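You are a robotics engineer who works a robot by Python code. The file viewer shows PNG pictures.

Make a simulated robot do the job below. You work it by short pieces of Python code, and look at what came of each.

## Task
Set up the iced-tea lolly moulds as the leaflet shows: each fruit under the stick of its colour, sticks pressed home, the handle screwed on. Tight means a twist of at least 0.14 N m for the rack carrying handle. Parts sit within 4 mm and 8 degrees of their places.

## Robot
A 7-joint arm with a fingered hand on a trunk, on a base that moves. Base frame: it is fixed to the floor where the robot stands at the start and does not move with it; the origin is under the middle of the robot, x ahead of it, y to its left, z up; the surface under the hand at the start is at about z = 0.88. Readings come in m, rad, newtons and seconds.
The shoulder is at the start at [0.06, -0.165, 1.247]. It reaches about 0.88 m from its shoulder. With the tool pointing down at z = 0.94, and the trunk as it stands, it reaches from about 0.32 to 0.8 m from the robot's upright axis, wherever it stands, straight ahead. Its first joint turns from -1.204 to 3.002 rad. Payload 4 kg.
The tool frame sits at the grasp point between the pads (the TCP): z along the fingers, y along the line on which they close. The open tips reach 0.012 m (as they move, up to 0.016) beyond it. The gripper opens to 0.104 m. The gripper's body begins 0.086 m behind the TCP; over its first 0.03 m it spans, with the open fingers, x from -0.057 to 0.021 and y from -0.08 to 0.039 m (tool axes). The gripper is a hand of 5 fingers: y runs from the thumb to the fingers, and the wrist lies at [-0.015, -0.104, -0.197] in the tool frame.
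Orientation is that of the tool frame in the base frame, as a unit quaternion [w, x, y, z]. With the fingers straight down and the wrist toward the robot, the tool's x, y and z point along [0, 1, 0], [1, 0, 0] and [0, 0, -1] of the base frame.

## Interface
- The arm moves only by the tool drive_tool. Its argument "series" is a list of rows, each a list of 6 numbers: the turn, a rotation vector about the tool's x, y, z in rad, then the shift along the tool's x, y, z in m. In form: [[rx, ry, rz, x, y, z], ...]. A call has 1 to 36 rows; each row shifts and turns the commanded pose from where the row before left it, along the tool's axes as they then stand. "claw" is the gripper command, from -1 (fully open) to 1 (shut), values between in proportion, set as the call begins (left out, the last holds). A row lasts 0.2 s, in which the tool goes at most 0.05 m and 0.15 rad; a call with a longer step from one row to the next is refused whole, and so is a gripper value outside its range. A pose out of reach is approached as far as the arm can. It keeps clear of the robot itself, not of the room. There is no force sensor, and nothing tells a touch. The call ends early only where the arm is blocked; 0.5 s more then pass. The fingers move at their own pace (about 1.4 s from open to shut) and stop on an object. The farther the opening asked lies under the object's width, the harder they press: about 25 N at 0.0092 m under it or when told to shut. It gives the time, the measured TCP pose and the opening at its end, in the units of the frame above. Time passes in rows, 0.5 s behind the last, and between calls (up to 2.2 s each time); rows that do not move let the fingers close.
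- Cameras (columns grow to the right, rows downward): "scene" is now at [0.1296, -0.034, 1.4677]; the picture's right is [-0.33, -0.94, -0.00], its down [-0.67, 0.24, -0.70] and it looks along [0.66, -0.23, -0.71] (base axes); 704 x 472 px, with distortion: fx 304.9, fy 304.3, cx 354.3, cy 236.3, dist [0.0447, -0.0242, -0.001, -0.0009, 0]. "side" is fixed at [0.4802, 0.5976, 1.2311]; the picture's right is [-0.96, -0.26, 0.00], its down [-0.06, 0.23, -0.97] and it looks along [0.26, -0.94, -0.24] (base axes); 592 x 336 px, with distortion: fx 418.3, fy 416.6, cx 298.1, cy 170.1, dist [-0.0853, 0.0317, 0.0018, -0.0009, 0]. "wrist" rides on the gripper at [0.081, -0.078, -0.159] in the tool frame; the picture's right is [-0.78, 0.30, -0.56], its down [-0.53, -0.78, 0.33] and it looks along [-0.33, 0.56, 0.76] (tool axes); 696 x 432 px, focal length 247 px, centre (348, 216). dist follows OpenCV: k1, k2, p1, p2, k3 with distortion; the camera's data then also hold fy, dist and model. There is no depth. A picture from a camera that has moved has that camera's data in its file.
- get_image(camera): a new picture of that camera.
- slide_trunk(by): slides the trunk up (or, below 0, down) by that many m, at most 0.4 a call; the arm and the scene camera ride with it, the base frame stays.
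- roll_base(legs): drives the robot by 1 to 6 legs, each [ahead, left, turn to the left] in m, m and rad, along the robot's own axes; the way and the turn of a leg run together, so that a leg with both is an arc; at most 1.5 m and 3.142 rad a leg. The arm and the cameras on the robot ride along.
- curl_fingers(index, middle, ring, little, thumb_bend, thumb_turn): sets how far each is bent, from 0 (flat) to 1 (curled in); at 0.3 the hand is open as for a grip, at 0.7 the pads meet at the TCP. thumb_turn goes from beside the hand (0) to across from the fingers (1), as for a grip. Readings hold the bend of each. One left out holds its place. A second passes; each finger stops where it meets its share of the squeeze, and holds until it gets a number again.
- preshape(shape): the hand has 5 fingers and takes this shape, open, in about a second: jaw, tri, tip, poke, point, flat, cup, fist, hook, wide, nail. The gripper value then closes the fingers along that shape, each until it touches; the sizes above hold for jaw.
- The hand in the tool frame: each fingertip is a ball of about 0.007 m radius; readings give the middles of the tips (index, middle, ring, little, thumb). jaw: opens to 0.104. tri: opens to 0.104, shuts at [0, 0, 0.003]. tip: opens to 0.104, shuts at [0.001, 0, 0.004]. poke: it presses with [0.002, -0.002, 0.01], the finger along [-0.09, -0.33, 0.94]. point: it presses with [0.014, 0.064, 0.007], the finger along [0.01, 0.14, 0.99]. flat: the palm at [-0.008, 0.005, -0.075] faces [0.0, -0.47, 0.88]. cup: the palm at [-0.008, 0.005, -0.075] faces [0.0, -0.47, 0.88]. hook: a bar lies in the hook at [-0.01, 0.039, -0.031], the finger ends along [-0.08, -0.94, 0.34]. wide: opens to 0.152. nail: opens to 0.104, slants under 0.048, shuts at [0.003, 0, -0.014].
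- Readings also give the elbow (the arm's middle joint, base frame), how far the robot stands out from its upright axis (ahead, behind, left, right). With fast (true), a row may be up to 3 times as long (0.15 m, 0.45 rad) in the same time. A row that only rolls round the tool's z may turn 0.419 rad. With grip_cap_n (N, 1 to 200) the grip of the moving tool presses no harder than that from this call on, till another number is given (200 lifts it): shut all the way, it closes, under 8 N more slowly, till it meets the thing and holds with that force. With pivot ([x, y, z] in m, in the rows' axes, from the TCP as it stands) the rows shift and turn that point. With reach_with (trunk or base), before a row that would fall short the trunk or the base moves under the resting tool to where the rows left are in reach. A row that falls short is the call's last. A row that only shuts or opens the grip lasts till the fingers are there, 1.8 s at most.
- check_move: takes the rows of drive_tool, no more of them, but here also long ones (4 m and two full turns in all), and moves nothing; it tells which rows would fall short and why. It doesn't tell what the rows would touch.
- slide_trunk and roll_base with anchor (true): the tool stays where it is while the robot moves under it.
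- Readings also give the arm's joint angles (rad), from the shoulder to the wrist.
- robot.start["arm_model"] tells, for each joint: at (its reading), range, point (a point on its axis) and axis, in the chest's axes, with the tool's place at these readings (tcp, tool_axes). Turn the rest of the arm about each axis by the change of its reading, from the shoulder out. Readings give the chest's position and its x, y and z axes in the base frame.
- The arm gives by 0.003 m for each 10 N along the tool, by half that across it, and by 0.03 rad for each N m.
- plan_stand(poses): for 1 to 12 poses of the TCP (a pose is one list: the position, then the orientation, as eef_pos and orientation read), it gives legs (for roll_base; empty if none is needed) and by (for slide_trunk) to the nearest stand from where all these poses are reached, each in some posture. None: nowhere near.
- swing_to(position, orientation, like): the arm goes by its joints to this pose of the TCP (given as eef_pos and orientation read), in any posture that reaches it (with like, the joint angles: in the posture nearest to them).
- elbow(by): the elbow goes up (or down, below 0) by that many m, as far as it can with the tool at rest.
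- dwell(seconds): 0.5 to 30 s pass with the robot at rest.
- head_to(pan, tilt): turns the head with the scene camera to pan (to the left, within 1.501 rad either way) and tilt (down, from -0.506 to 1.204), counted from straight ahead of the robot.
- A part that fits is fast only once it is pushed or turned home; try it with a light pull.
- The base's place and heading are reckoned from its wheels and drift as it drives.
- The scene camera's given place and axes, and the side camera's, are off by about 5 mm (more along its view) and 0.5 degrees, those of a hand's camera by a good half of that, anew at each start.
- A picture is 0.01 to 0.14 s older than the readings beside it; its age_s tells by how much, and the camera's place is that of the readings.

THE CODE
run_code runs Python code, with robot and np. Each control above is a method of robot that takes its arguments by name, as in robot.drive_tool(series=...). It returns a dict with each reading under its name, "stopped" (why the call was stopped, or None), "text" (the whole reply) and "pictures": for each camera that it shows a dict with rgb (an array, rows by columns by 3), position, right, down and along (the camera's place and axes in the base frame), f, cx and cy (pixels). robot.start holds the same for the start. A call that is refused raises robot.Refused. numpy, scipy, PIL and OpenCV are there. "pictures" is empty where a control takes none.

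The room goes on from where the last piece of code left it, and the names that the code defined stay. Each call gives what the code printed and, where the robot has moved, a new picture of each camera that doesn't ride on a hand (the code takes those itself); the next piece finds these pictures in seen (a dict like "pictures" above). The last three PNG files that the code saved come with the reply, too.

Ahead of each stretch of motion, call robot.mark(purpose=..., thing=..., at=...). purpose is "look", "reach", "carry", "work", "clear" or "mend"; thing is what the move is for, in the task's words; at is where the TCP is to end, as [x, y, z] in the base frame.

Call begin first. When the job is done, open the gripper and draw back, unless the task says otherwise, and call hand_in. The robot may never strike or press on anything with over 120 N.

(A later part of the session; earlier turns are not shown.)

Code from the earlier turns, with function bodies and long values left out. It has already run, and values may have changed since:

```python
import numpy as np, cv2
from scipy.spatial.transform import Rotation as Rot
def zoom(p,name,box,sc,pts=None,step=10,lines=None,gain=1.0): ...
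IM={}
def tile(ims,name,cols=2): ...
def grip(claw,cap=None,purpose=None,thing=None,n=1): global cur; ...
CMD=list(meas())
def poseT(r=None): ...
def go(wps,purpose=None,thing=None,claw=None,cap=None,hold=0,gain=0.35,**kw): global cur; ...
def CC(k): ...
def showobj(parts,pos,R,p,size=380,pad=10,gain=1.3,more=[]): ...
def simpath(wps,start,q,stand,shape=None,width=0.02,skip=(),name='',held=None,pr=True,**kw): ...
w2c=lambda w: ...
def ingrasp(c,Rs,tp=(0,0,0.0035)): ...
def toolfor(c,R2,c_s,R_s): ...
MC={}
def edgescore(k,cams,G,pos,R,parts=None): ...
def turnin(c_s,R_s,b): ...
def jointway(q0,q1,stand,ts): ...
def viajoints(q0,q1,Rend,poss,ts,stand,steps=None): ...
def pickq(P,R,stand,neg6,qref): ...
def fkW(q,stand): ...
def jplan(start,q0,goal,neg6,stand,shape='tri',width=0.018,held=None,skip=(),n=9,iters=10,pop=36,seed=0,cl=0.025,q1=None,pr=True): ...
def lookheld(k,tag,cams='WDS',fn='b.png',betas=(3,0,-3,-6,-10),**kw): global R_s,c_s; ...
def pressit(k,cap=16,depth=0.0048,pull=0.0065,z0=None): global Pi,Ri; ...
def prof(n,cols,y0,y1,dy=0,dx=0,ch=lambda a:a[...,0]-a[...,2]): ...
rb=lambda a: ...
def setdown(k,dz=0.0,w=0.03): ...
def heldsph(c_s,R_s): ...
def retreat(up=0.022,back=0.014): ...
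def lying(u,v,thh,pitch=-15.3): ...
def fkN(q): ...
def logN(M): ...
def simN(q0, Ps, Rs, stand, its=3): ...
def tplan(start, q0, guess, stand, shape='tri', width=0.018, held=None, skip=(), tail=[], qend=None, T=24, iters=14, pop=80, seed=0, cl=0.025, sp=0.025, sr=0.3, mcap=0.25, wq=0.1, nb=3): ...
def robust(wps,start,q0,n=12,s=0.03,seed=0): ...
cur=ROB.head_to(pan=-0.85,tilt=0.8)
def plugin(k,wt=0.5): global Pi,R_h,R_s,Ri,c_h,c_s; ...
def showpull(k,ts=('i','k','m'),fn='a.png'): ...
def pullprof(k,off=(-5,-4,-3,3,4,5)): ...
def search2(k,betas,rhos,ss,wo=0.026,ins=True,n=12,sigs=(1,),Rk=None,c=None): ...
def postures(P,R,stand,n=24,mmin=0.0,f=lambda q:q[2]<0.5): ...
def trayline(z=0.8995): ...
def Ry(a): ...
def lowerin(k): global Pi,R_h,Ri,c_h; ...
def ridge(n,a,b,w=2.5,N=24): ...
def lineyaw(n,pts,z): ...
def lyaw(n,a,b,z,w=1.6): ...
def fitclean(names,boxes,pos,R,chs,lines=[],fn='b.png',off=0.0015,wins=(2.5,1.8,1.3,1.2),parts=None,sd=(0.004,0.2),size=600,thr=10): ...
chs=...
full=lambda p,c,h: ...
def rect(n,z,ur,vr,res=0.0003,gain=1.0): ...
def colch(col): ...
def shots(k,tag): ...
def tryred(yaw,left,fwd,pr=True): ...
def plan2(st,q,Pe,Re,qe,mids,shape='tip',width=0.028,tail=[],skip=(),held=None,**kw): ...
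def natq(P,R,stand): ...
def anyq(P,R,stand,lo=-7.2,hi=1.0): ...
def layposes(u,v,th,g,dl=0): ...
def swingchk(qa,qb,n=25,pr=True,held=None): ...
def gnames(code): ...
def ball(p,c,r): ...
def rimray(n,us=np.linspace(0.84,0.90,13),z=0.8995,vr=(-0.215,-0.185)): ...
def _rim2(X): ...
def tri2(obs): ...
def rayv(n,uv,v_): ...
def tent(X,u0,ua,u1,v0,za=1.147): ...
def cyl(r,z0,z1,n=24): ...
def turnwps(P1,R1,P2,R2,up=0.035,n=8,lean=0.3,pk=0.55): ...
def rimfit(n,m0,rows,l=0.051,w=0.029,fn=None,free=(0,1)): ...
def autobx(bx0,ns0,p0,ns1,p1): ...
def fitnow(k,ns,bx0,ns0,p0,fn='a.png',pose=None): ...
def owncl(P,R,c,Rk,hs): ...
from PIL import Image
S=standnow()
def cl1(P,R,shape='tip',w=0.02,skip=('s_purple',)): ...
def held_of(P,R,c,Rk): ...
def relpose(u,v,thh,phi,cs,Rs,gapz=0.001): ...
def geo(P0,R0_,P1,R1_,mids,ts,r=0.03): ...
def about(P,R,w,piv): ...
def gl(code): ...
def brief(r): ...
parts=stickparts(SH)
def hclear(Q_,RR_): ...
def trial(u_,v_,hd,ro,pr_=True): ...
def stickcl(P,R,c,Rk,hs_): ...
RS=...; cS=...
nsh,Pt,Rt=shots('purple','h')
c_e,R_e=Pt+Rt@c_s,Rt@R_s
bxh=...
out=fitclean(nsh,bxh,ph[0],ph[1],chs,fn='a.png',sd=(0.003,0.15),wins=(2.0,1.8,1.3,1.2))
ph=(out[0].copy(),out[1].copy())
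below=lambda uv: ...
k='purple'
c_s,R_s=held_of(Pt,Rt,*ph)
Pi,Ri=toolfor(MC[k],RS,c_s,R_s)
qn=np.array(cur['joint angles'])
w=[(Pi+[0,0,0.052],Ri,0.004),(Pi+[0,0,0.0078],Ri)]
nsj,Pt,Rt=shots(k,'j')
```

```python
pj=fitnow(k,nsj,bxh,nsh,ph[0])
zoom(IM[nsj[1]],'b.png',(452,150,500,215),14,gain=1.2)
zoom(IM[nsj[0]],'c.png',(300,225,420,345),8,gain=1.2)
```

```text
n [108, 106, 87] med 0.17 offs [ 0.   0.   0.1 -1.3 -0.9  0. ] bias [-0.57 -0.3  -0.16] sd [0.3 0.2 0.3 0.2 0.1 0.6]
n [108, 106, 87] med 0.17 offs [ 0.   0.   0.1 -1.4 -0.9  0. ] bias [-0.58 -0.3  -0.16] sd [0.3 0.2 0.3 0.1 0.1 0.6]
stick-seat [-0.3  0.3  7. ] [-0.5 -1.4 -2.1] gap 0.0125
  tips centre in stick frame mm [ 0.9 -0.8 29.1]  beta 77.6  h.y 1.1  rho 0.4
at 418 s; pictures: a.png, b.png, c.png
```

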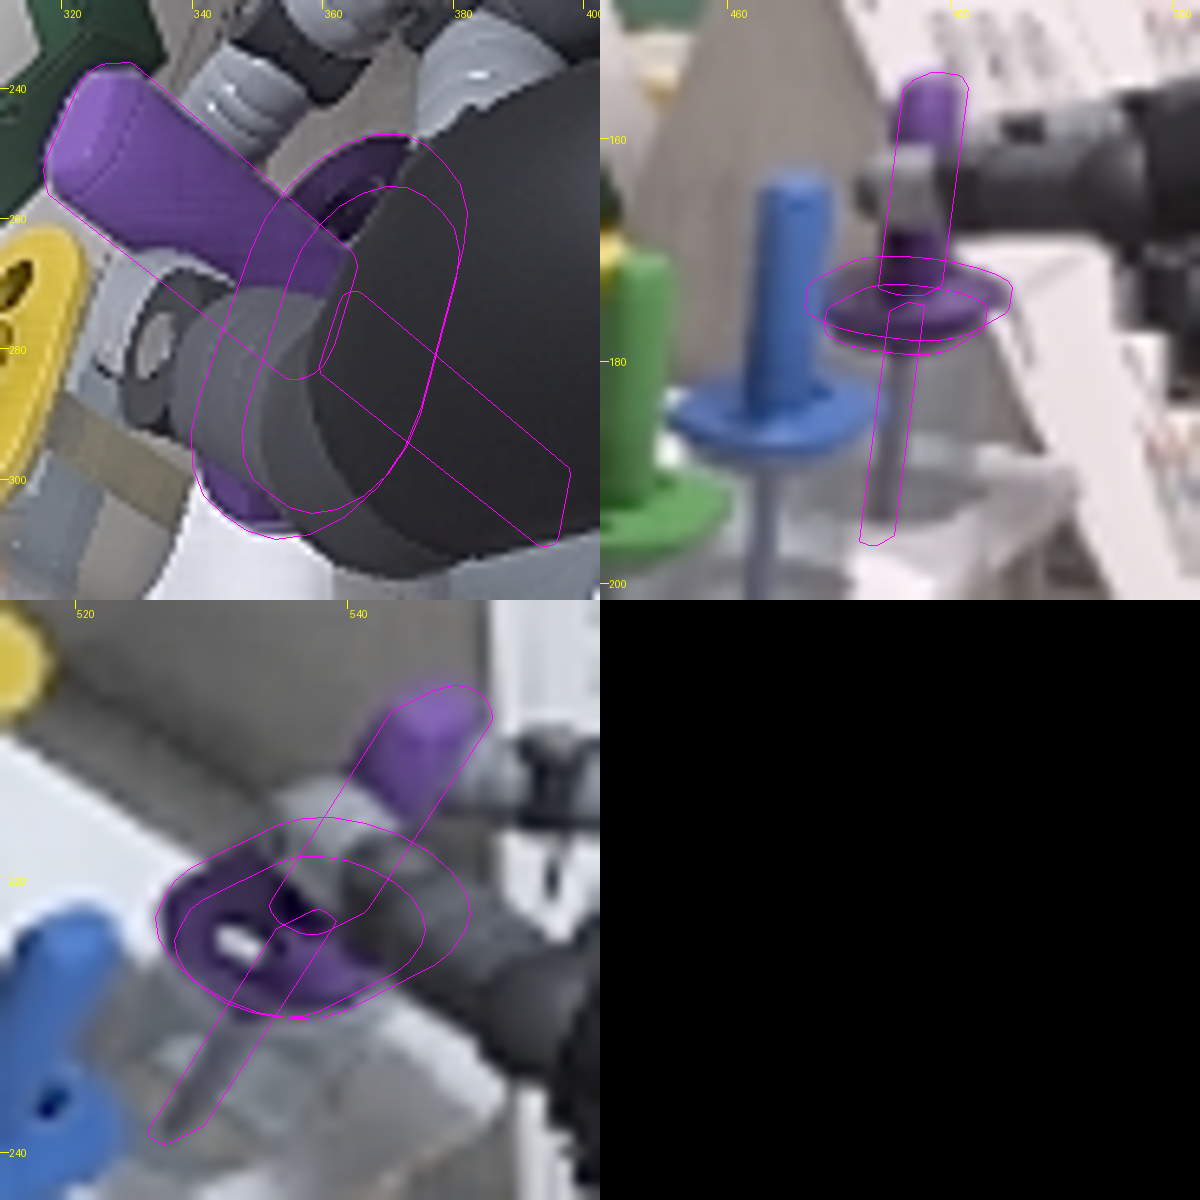

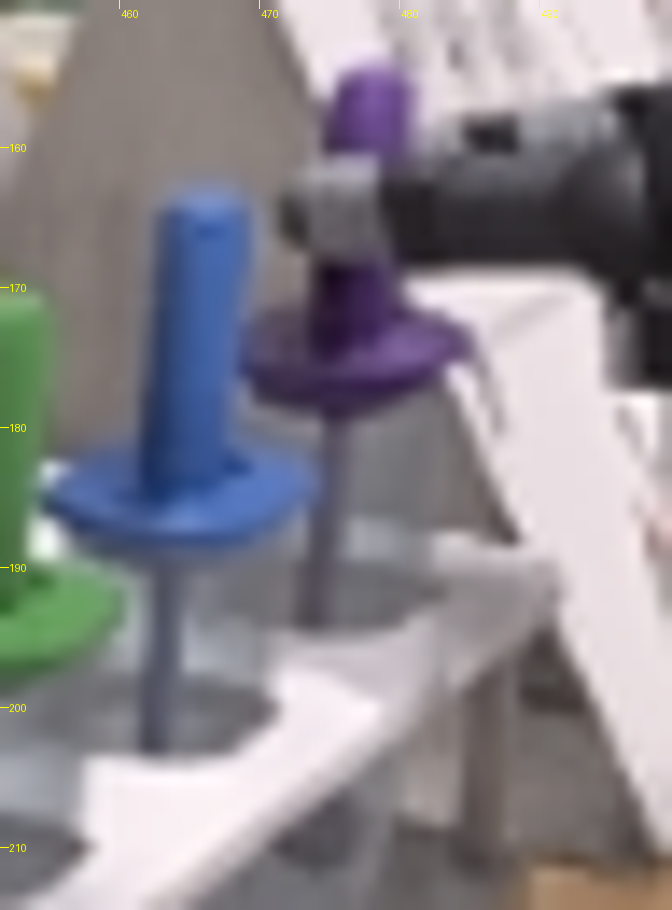

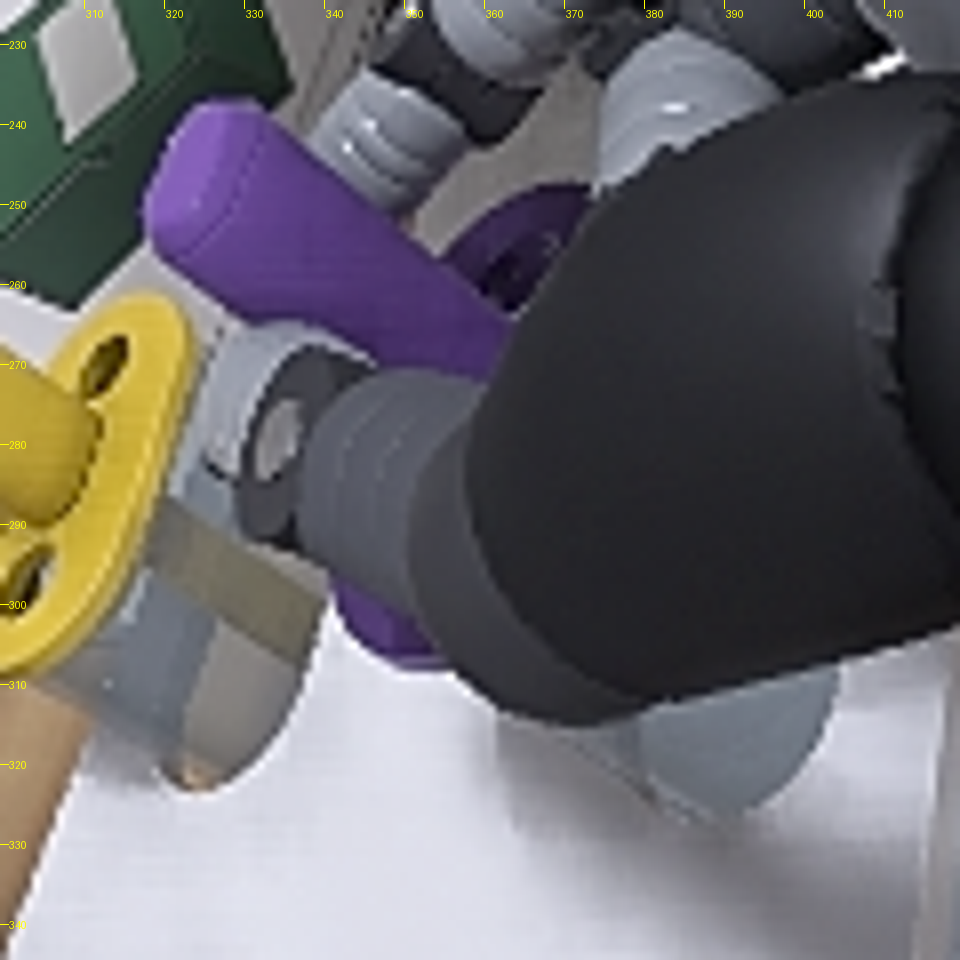

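```python
print(cur['time_s'],CMD[0],poseT(cur)[0],type(pj))
dw=np.radians([0.3,1.0,1.2]); piv=CMD[0]+CMD[1]@c_s
Pn,Rn=about(CMD[0].copy(),CMD[1].copy(),dw,piv)
Pn=Pn+[0.0003,-0.0002,0]
go([(Pn+[0,0,-0.001],Rn,0.0005),(Pn+[0,0,-0.0072],Rn)],'work','purple stick',gain=0,v=0.004)
nsi,Pt,Rt=shots(k,'i')
pi_=fitnow(k,nsi,bxh,nsh,ph[0])
zoom(IM[nsi[1]],'b.png',(452,150,500,215),14,gain=1.2)
```

```text
417.8 [ 0.4604 -0.2369  1.0135] [ 0.4603 -0.2366  1.0122] <class 'tuple'>
t 419.2 stop None P [ 0.4607 -0.2368  1.0068] w 0.0152 q [ 0.37  1.91 -2.09  1.66 -0.79 -1.34 -1.47]
  err mm [-0.6 -0.4  0.1] deg [ 0.07 -0.35 -0.1 ] rows 6  eef-cam [0.1 1.8 0.8]
n [108, 95, 93] med 0.16 offs [ 0.   0.  -0.5 -2.3 -0.6 -1.6] bias [-0.58 -0.31 -0.26] sd [0.3 0.2 0.3 0.2 0.2 0.7]
n [108, 93, 93] med 0.16 offs [ 0.   0.  -0.5 -2.3 -0.6 -1.6] bias [-0.58 -0.3  -0.26] sd [0.3 0.2 0.3 0.2 0.1 0.7]
stick-seat [-0.4 -0.   0.8] [0.5 0.2 0.1] gap 0.0125
  tips centre in stick frame mm [ 1.1 -0.6 28.7]  beta 78.3  h.y 1.8  rho 1.3
at 419 s; pictures: scene, side, a.png, b.png
```

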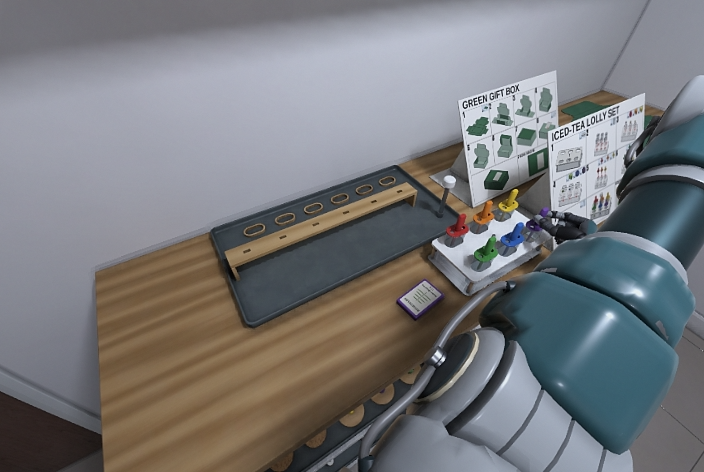

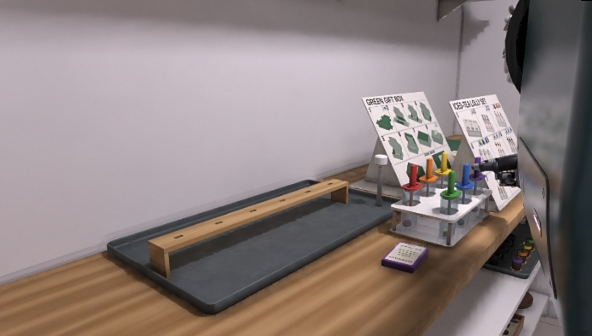

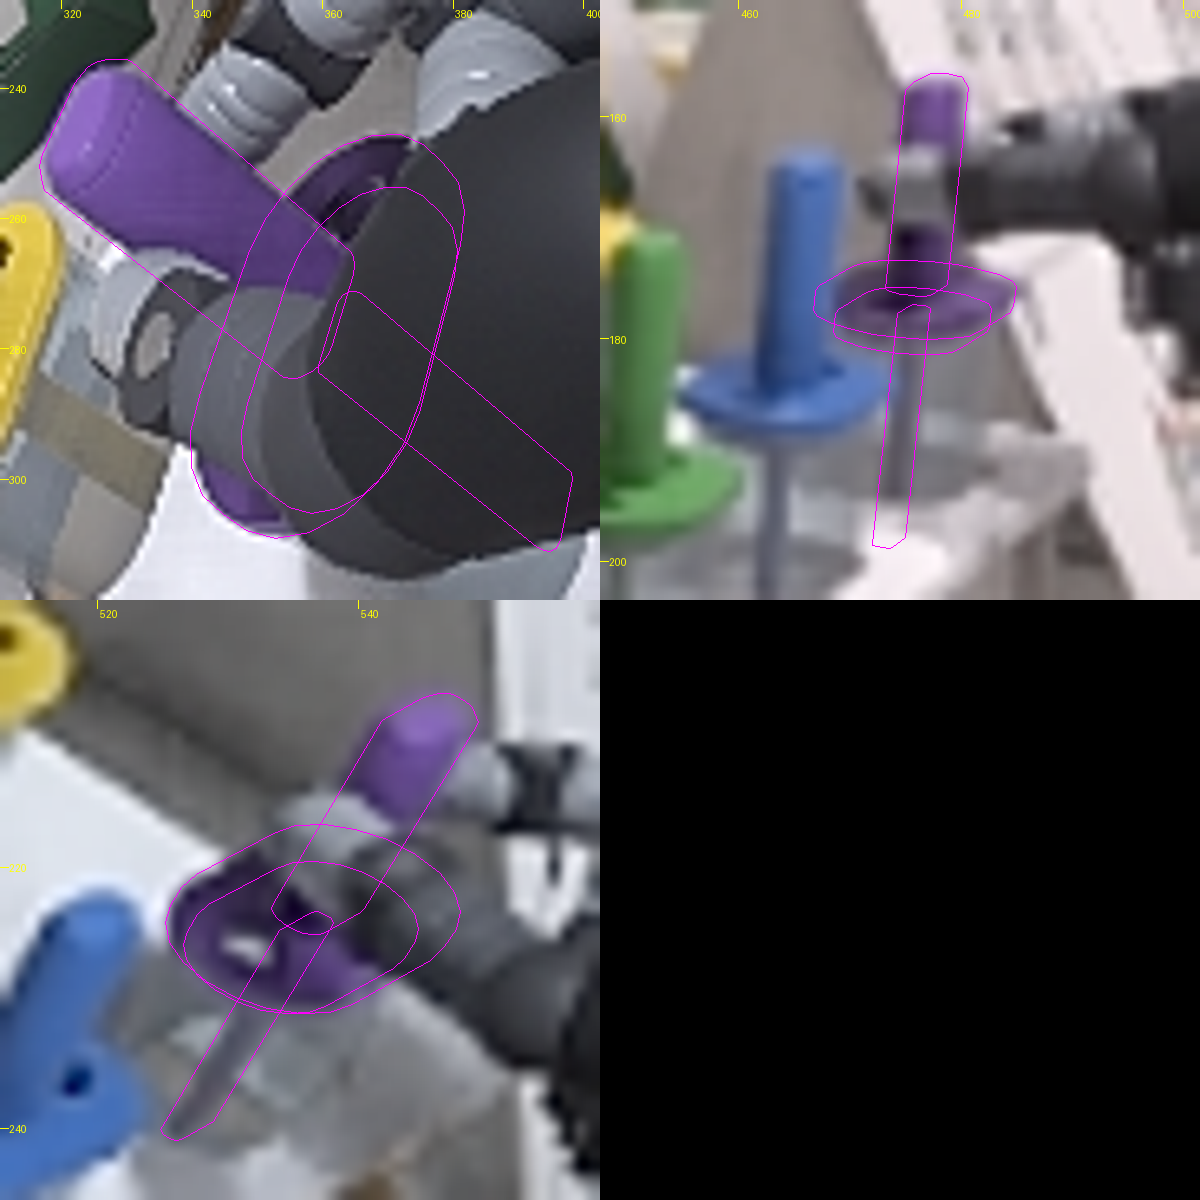

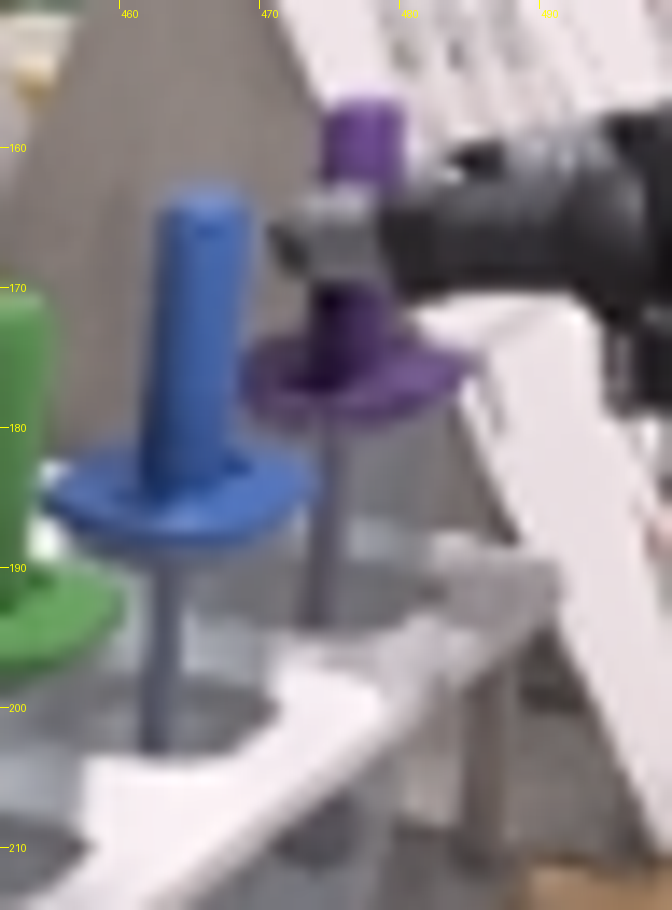

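```python
nsi,Pt,Rt=shots(k,'i')
pi_=fitnow(k,nsi,bxh,nsh,ph[0])
Ri=CMD[1].copy(); Pi=CMD[0].copy()-[0,0,0.0006]
pressit(k,cap=18,depth=0.005,pull=0.007,z0=CMD[0][2]-0.0005)
print([n for n in IM if 'purple' in n][-9:])
showpull(k)
ims=[]
for t in 'ikm':
    zoom(IM['D'+t+k],'t.png',(455,150,495,220),11,gain=1.5); ims.append(Image.open('t.png').copy())
tile(ims,'b.png',cols=3)
import os; os.remove('t.png')
```

```text
n [111, 94, 91] med 0.16 offs [ 0.   0.  -0.5 -2.2 -0.6 -1.6] bias [-0.6  -0.3  -0.24] sd [0.3 0.2 0.3 0.2 0.1 0.7]
n [111, 93, 92] med 0.16 offs [ 0.   0.  -0.5 -2.2 -0.6 -1.6] bias [-0.6  -0.3  -0.24] sd [0.3 0.2 0.3 0.2 0.1 0.7]
stick-seat [-0.4  0.   0.8] [0.6 0.2 0.5] gap 0.0125
  tips centre in stick frame mm [ 1.1 -0.6 28.6]  beta 78.3  h.y 1.8  rho 1.7
t 420.5 stop None P [ 0.4598 -0.2388  1.0045] w 0.0142 q [ 0.37  1.89 -2.1   1.65 -0.78 -1.35 -1.46]
  err mm [-1.2 -1.2  3.6] deg [-0.27 -0.56 -0.12] rows 5  eef-cam [-0.3 -0.6  0.1]
[[0.0005, 0.0137, 0.0041], [-0.0081, -0.0019, -0.0581], [-0.0248, -0.0039, -0.0643], [-0.0378, -0.0053, -0.0704], [0.0024, -0.0118, 0.0033]]
t 421.5 stop None P [ 0.4621 -0.2372  1.0125] w 0.0144 q [ 0.36  1.93 -2.07  1.68 -0.79 -1.33 -1.47]
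  err mm [ 0.6  0.1 -0.1] deg [ 0.15 -0.23 -0.13] rows 4  eef-cam [ 0.4  0.  -0.4]
['Wipurple', 'Dipurple', 'Sipurple', 'Wkpurple', 'Dkpurple', 'Skpurple', 'Wmpurple', 'Dmpurple', 'Smpurple']
at 422 s; pictures: scene, side, a.png, b.png
```

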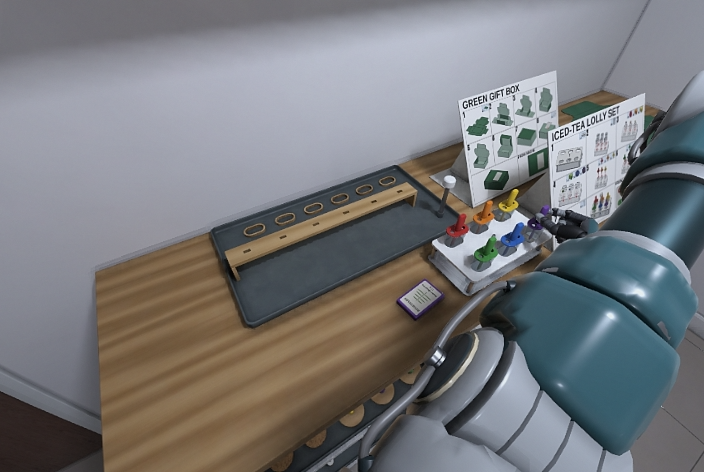

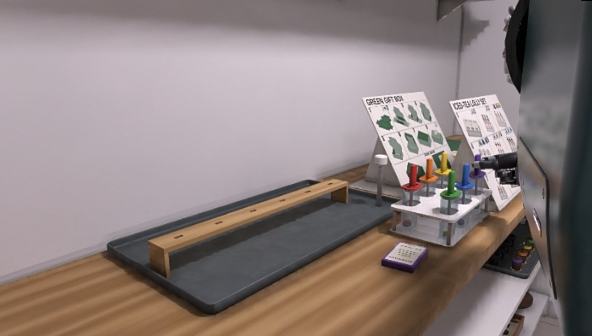

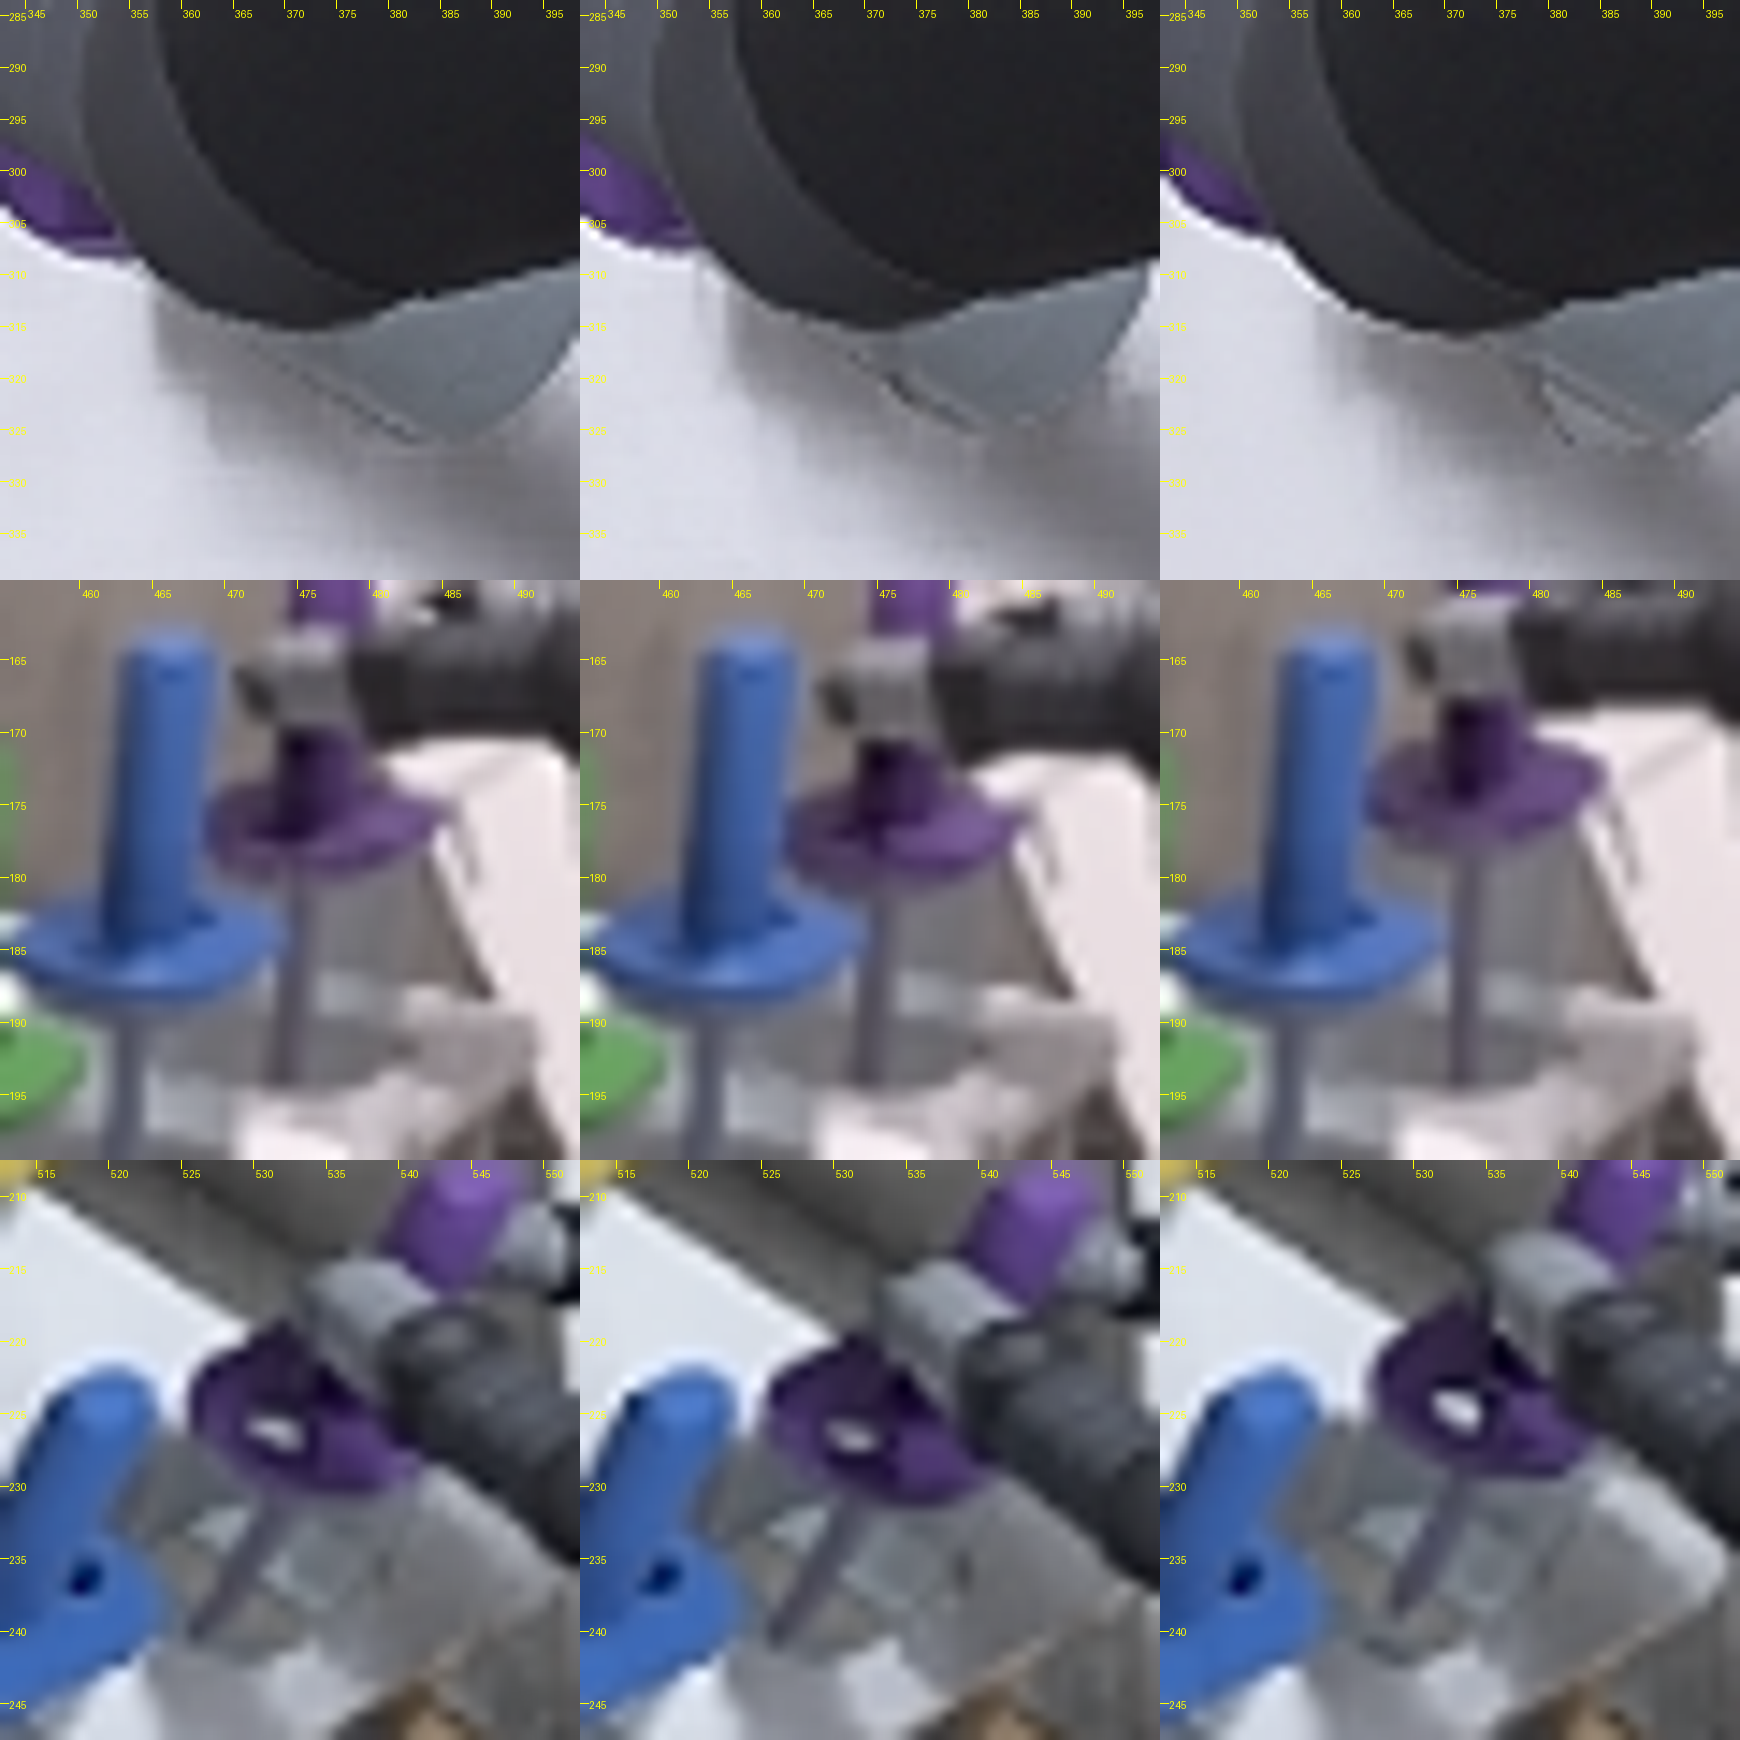

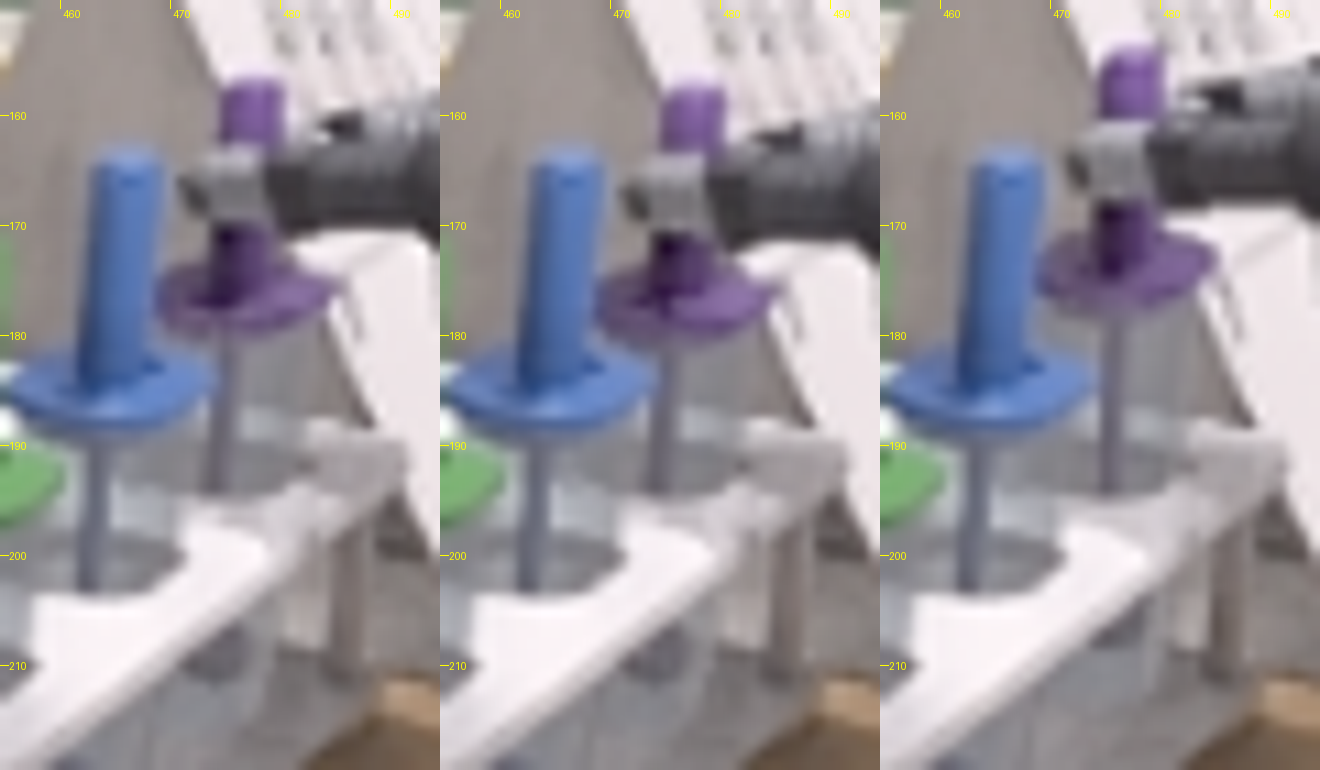

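```python
nsm,Pt,Rt=shots(k,'n')
pm=fitnow(k,nsm,bxh,nsh,ph[0])
print(Pi,CMD[0])
```

```text
n [103, 112, 88] med 0.16 offs [ 0.   0.   0.1 -1.6 -0.6 -0.2] bias [-0.18 -0.34 -0.25] sd [0.3 0.2 0.3 0.1 0.1 0.6]
n [103, 112, 88] med 0.16 offs [ 0.   0.   0.  -1.6 -0.6 -0.2] bias [-0.17 -0.34 -0.26] sd [0.3 0.2 0.3 0.1 0.2 0.6]
stick-seat [-0.1 -1.4  7.5] [-2.9  1.5  0.6] gap 0.0108
  tips centre in stick frame mm [ 1.  -0.3 28.4]  beta 79.4  h.y -1.7  rho 1.8
[ 0.4612 -0.2373  1.0058] [ 0.4612 -0.2373  1.0128]
at 422 s; pictures: a.png
```

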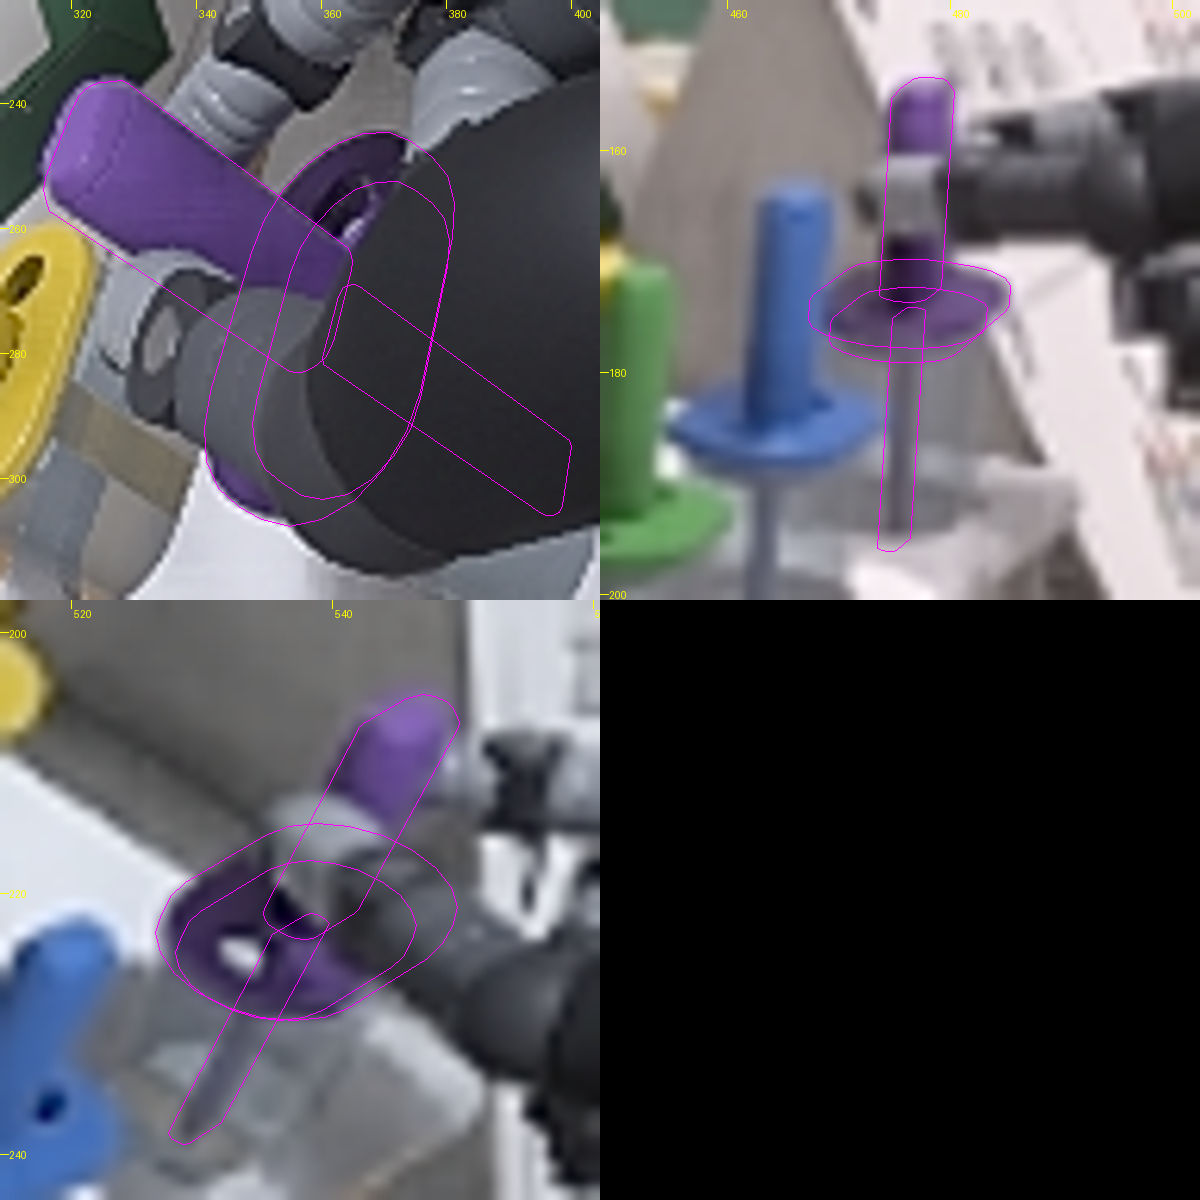

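```python
print(type(pm),len(pm))
c_s2,R_s2=held_of(Pt,Rt,pm[0],pm[1])
Pi2,Ri2=toolfor(np.array([0.4636,-0.2384,0.9762]),RS,c_s2,R_s2)
dP=CMD[0]-Pt; dR=CMD[1]@Rt.T
Pi2=Pi2+dP; Ri2=dR@Ri2
print(Pi2,np.degrees(Rot.from_matrix(Ri2@CMD[1].T).as_rotvec()))
go([(Pi2+[0,0,0.005],Ri2,0.001),(Pi2+[0,0,-0.0004],Ri2)],'work','purple stick',gain=0,v=0.004,w=0.03)
nsq,Pt,Rt=shots(k,'q')
pq=fitnow(k,nsq,bxh,nsh,ph[0])
```

```text
<class 'tuple'> 2
[ 0.4602 -0.2374  1.0053] [ 2.855  -1.4515 -0.5699]
t 423.2 stop None P [ 0.4588 -0.2377  1.004 ] w 0.0136 q [ 0.37  1.91 -2.09  1.66 -0.79 -1.33 -1.41]
  err mm [-0.8 -0.3 -0.5] deg [ 0.15 -0.1  -0.11] rows 6  eef-cam [-1.2 -0.  -0.9]
n [99, 99, 85] med 0.18 offs [ 0.   0.  -0.3 -1.9 -0.7 -1.1] bias [-0.45 -0.24 -0.18] sd [0.3 0.2 0.3 0.2 0.1 0.7]
n [99, 101, 86] med 0.18 offs [ 0.   0.  -0.4 -1.8 -0.8 -1.1] bias [-0.44 -0.22 -0.18] sd [0.3 0.2 0.3 0.2 0.2 0.7]
stick-seat [-1.4 -0.6  0.7] [0.3 1.8 4.1] gap 0.0121
  tips centre in stick frame mm [ 1.5  0.1 27.1]  beta 81.2  h.y -1.6  rho 5.8
at 423 s; pictures: scene, side, a.png
```

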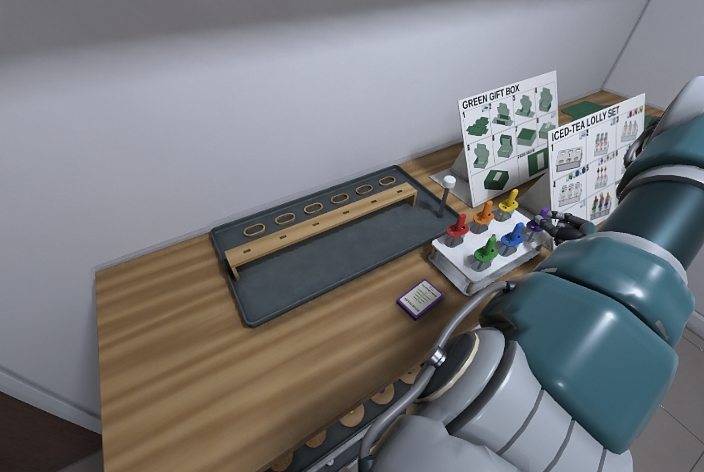

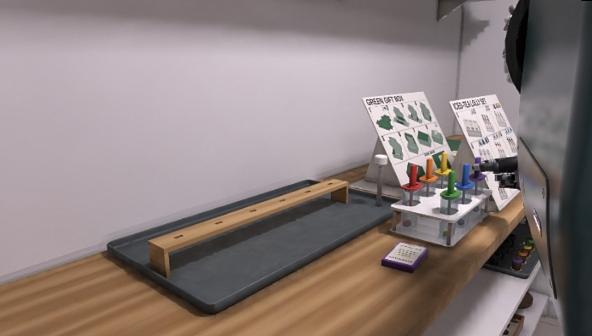

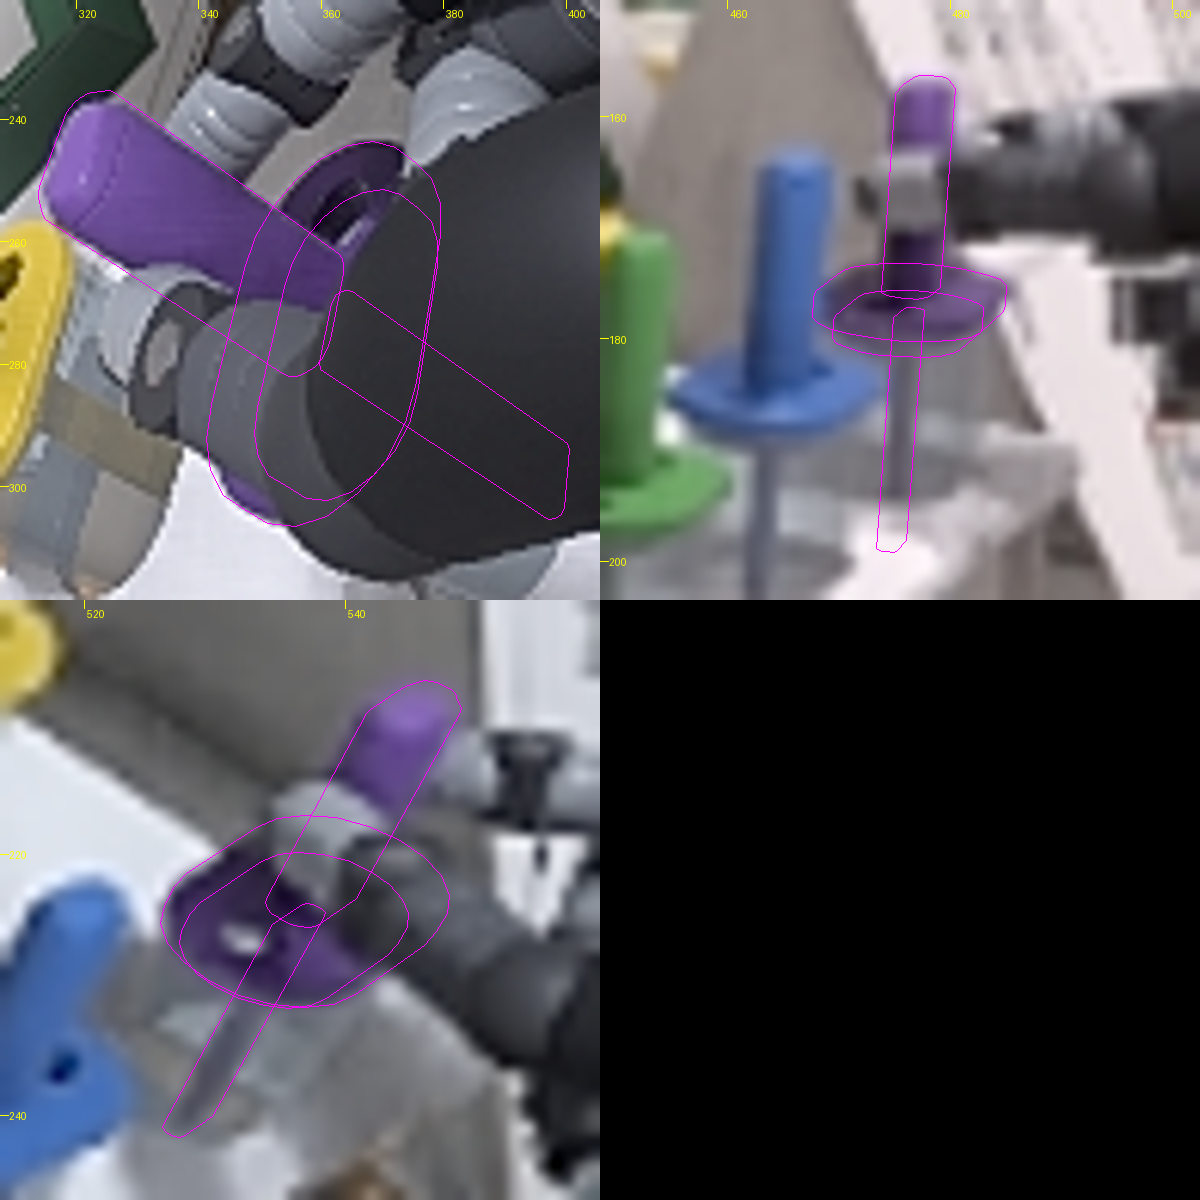

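```python
grip(w2c(0.028),None,'clear','purple stick')
nsp,Pt,Rt=shots(k,'p')
tile([showobj(parts,pq[0],pq[1],CC(n),size=600,pad=25,gain=1.3) for n in nsp],'b.png',cols=3)
pp=fitnow(k,nsp,bxh,nsh,ph[0],pose=pq)
```

```text
t 424.7 stop None P [ 0.459  -0.2378  1.004 ] w 0.0280 q [ 0.37  1.91 -2.09  1.66 -0.79 -1.33 -1.41]
  tips [[-0.0006, 0.0212, 0.0037], [-0.0088, -0.0042, -0.0489], [-0.0252, -0.0072, -0.057], [-0.0373, -0.0083, -0.0629], [0.0008, -0.0216, 0.0033]] [0.58, 0.94, 0.96, 0.97, 0.58, 1.0]
n [83, 102, 82] med 0.18 offs [ 0.   0.   0.1 -1.2 -0.7 -0.5] bias [-0.34 -0.18 -0.08] sd [0.3 0.2 0.3 0.2 0.2 0.8]
n [84, 102, 82] med 0.18 offs [ 0.   0.   0.1 -1.2 -0.8 -0.4] bias [-0.35 -0.18 -0.09] sd [0.3 0.2 0.3 0.2 0.2 0.8]
stick-seat [-2.6 -0.6  0.4] [ 1.  -0.1  5.2] gap 0.0285
  tips centre in stick frame mm [ 1.6 -2.1 27.4]  beta 79.3  h.y -0.6  rho 6.9
at 425 s; pictures: scene, side, b.png, a.png
```

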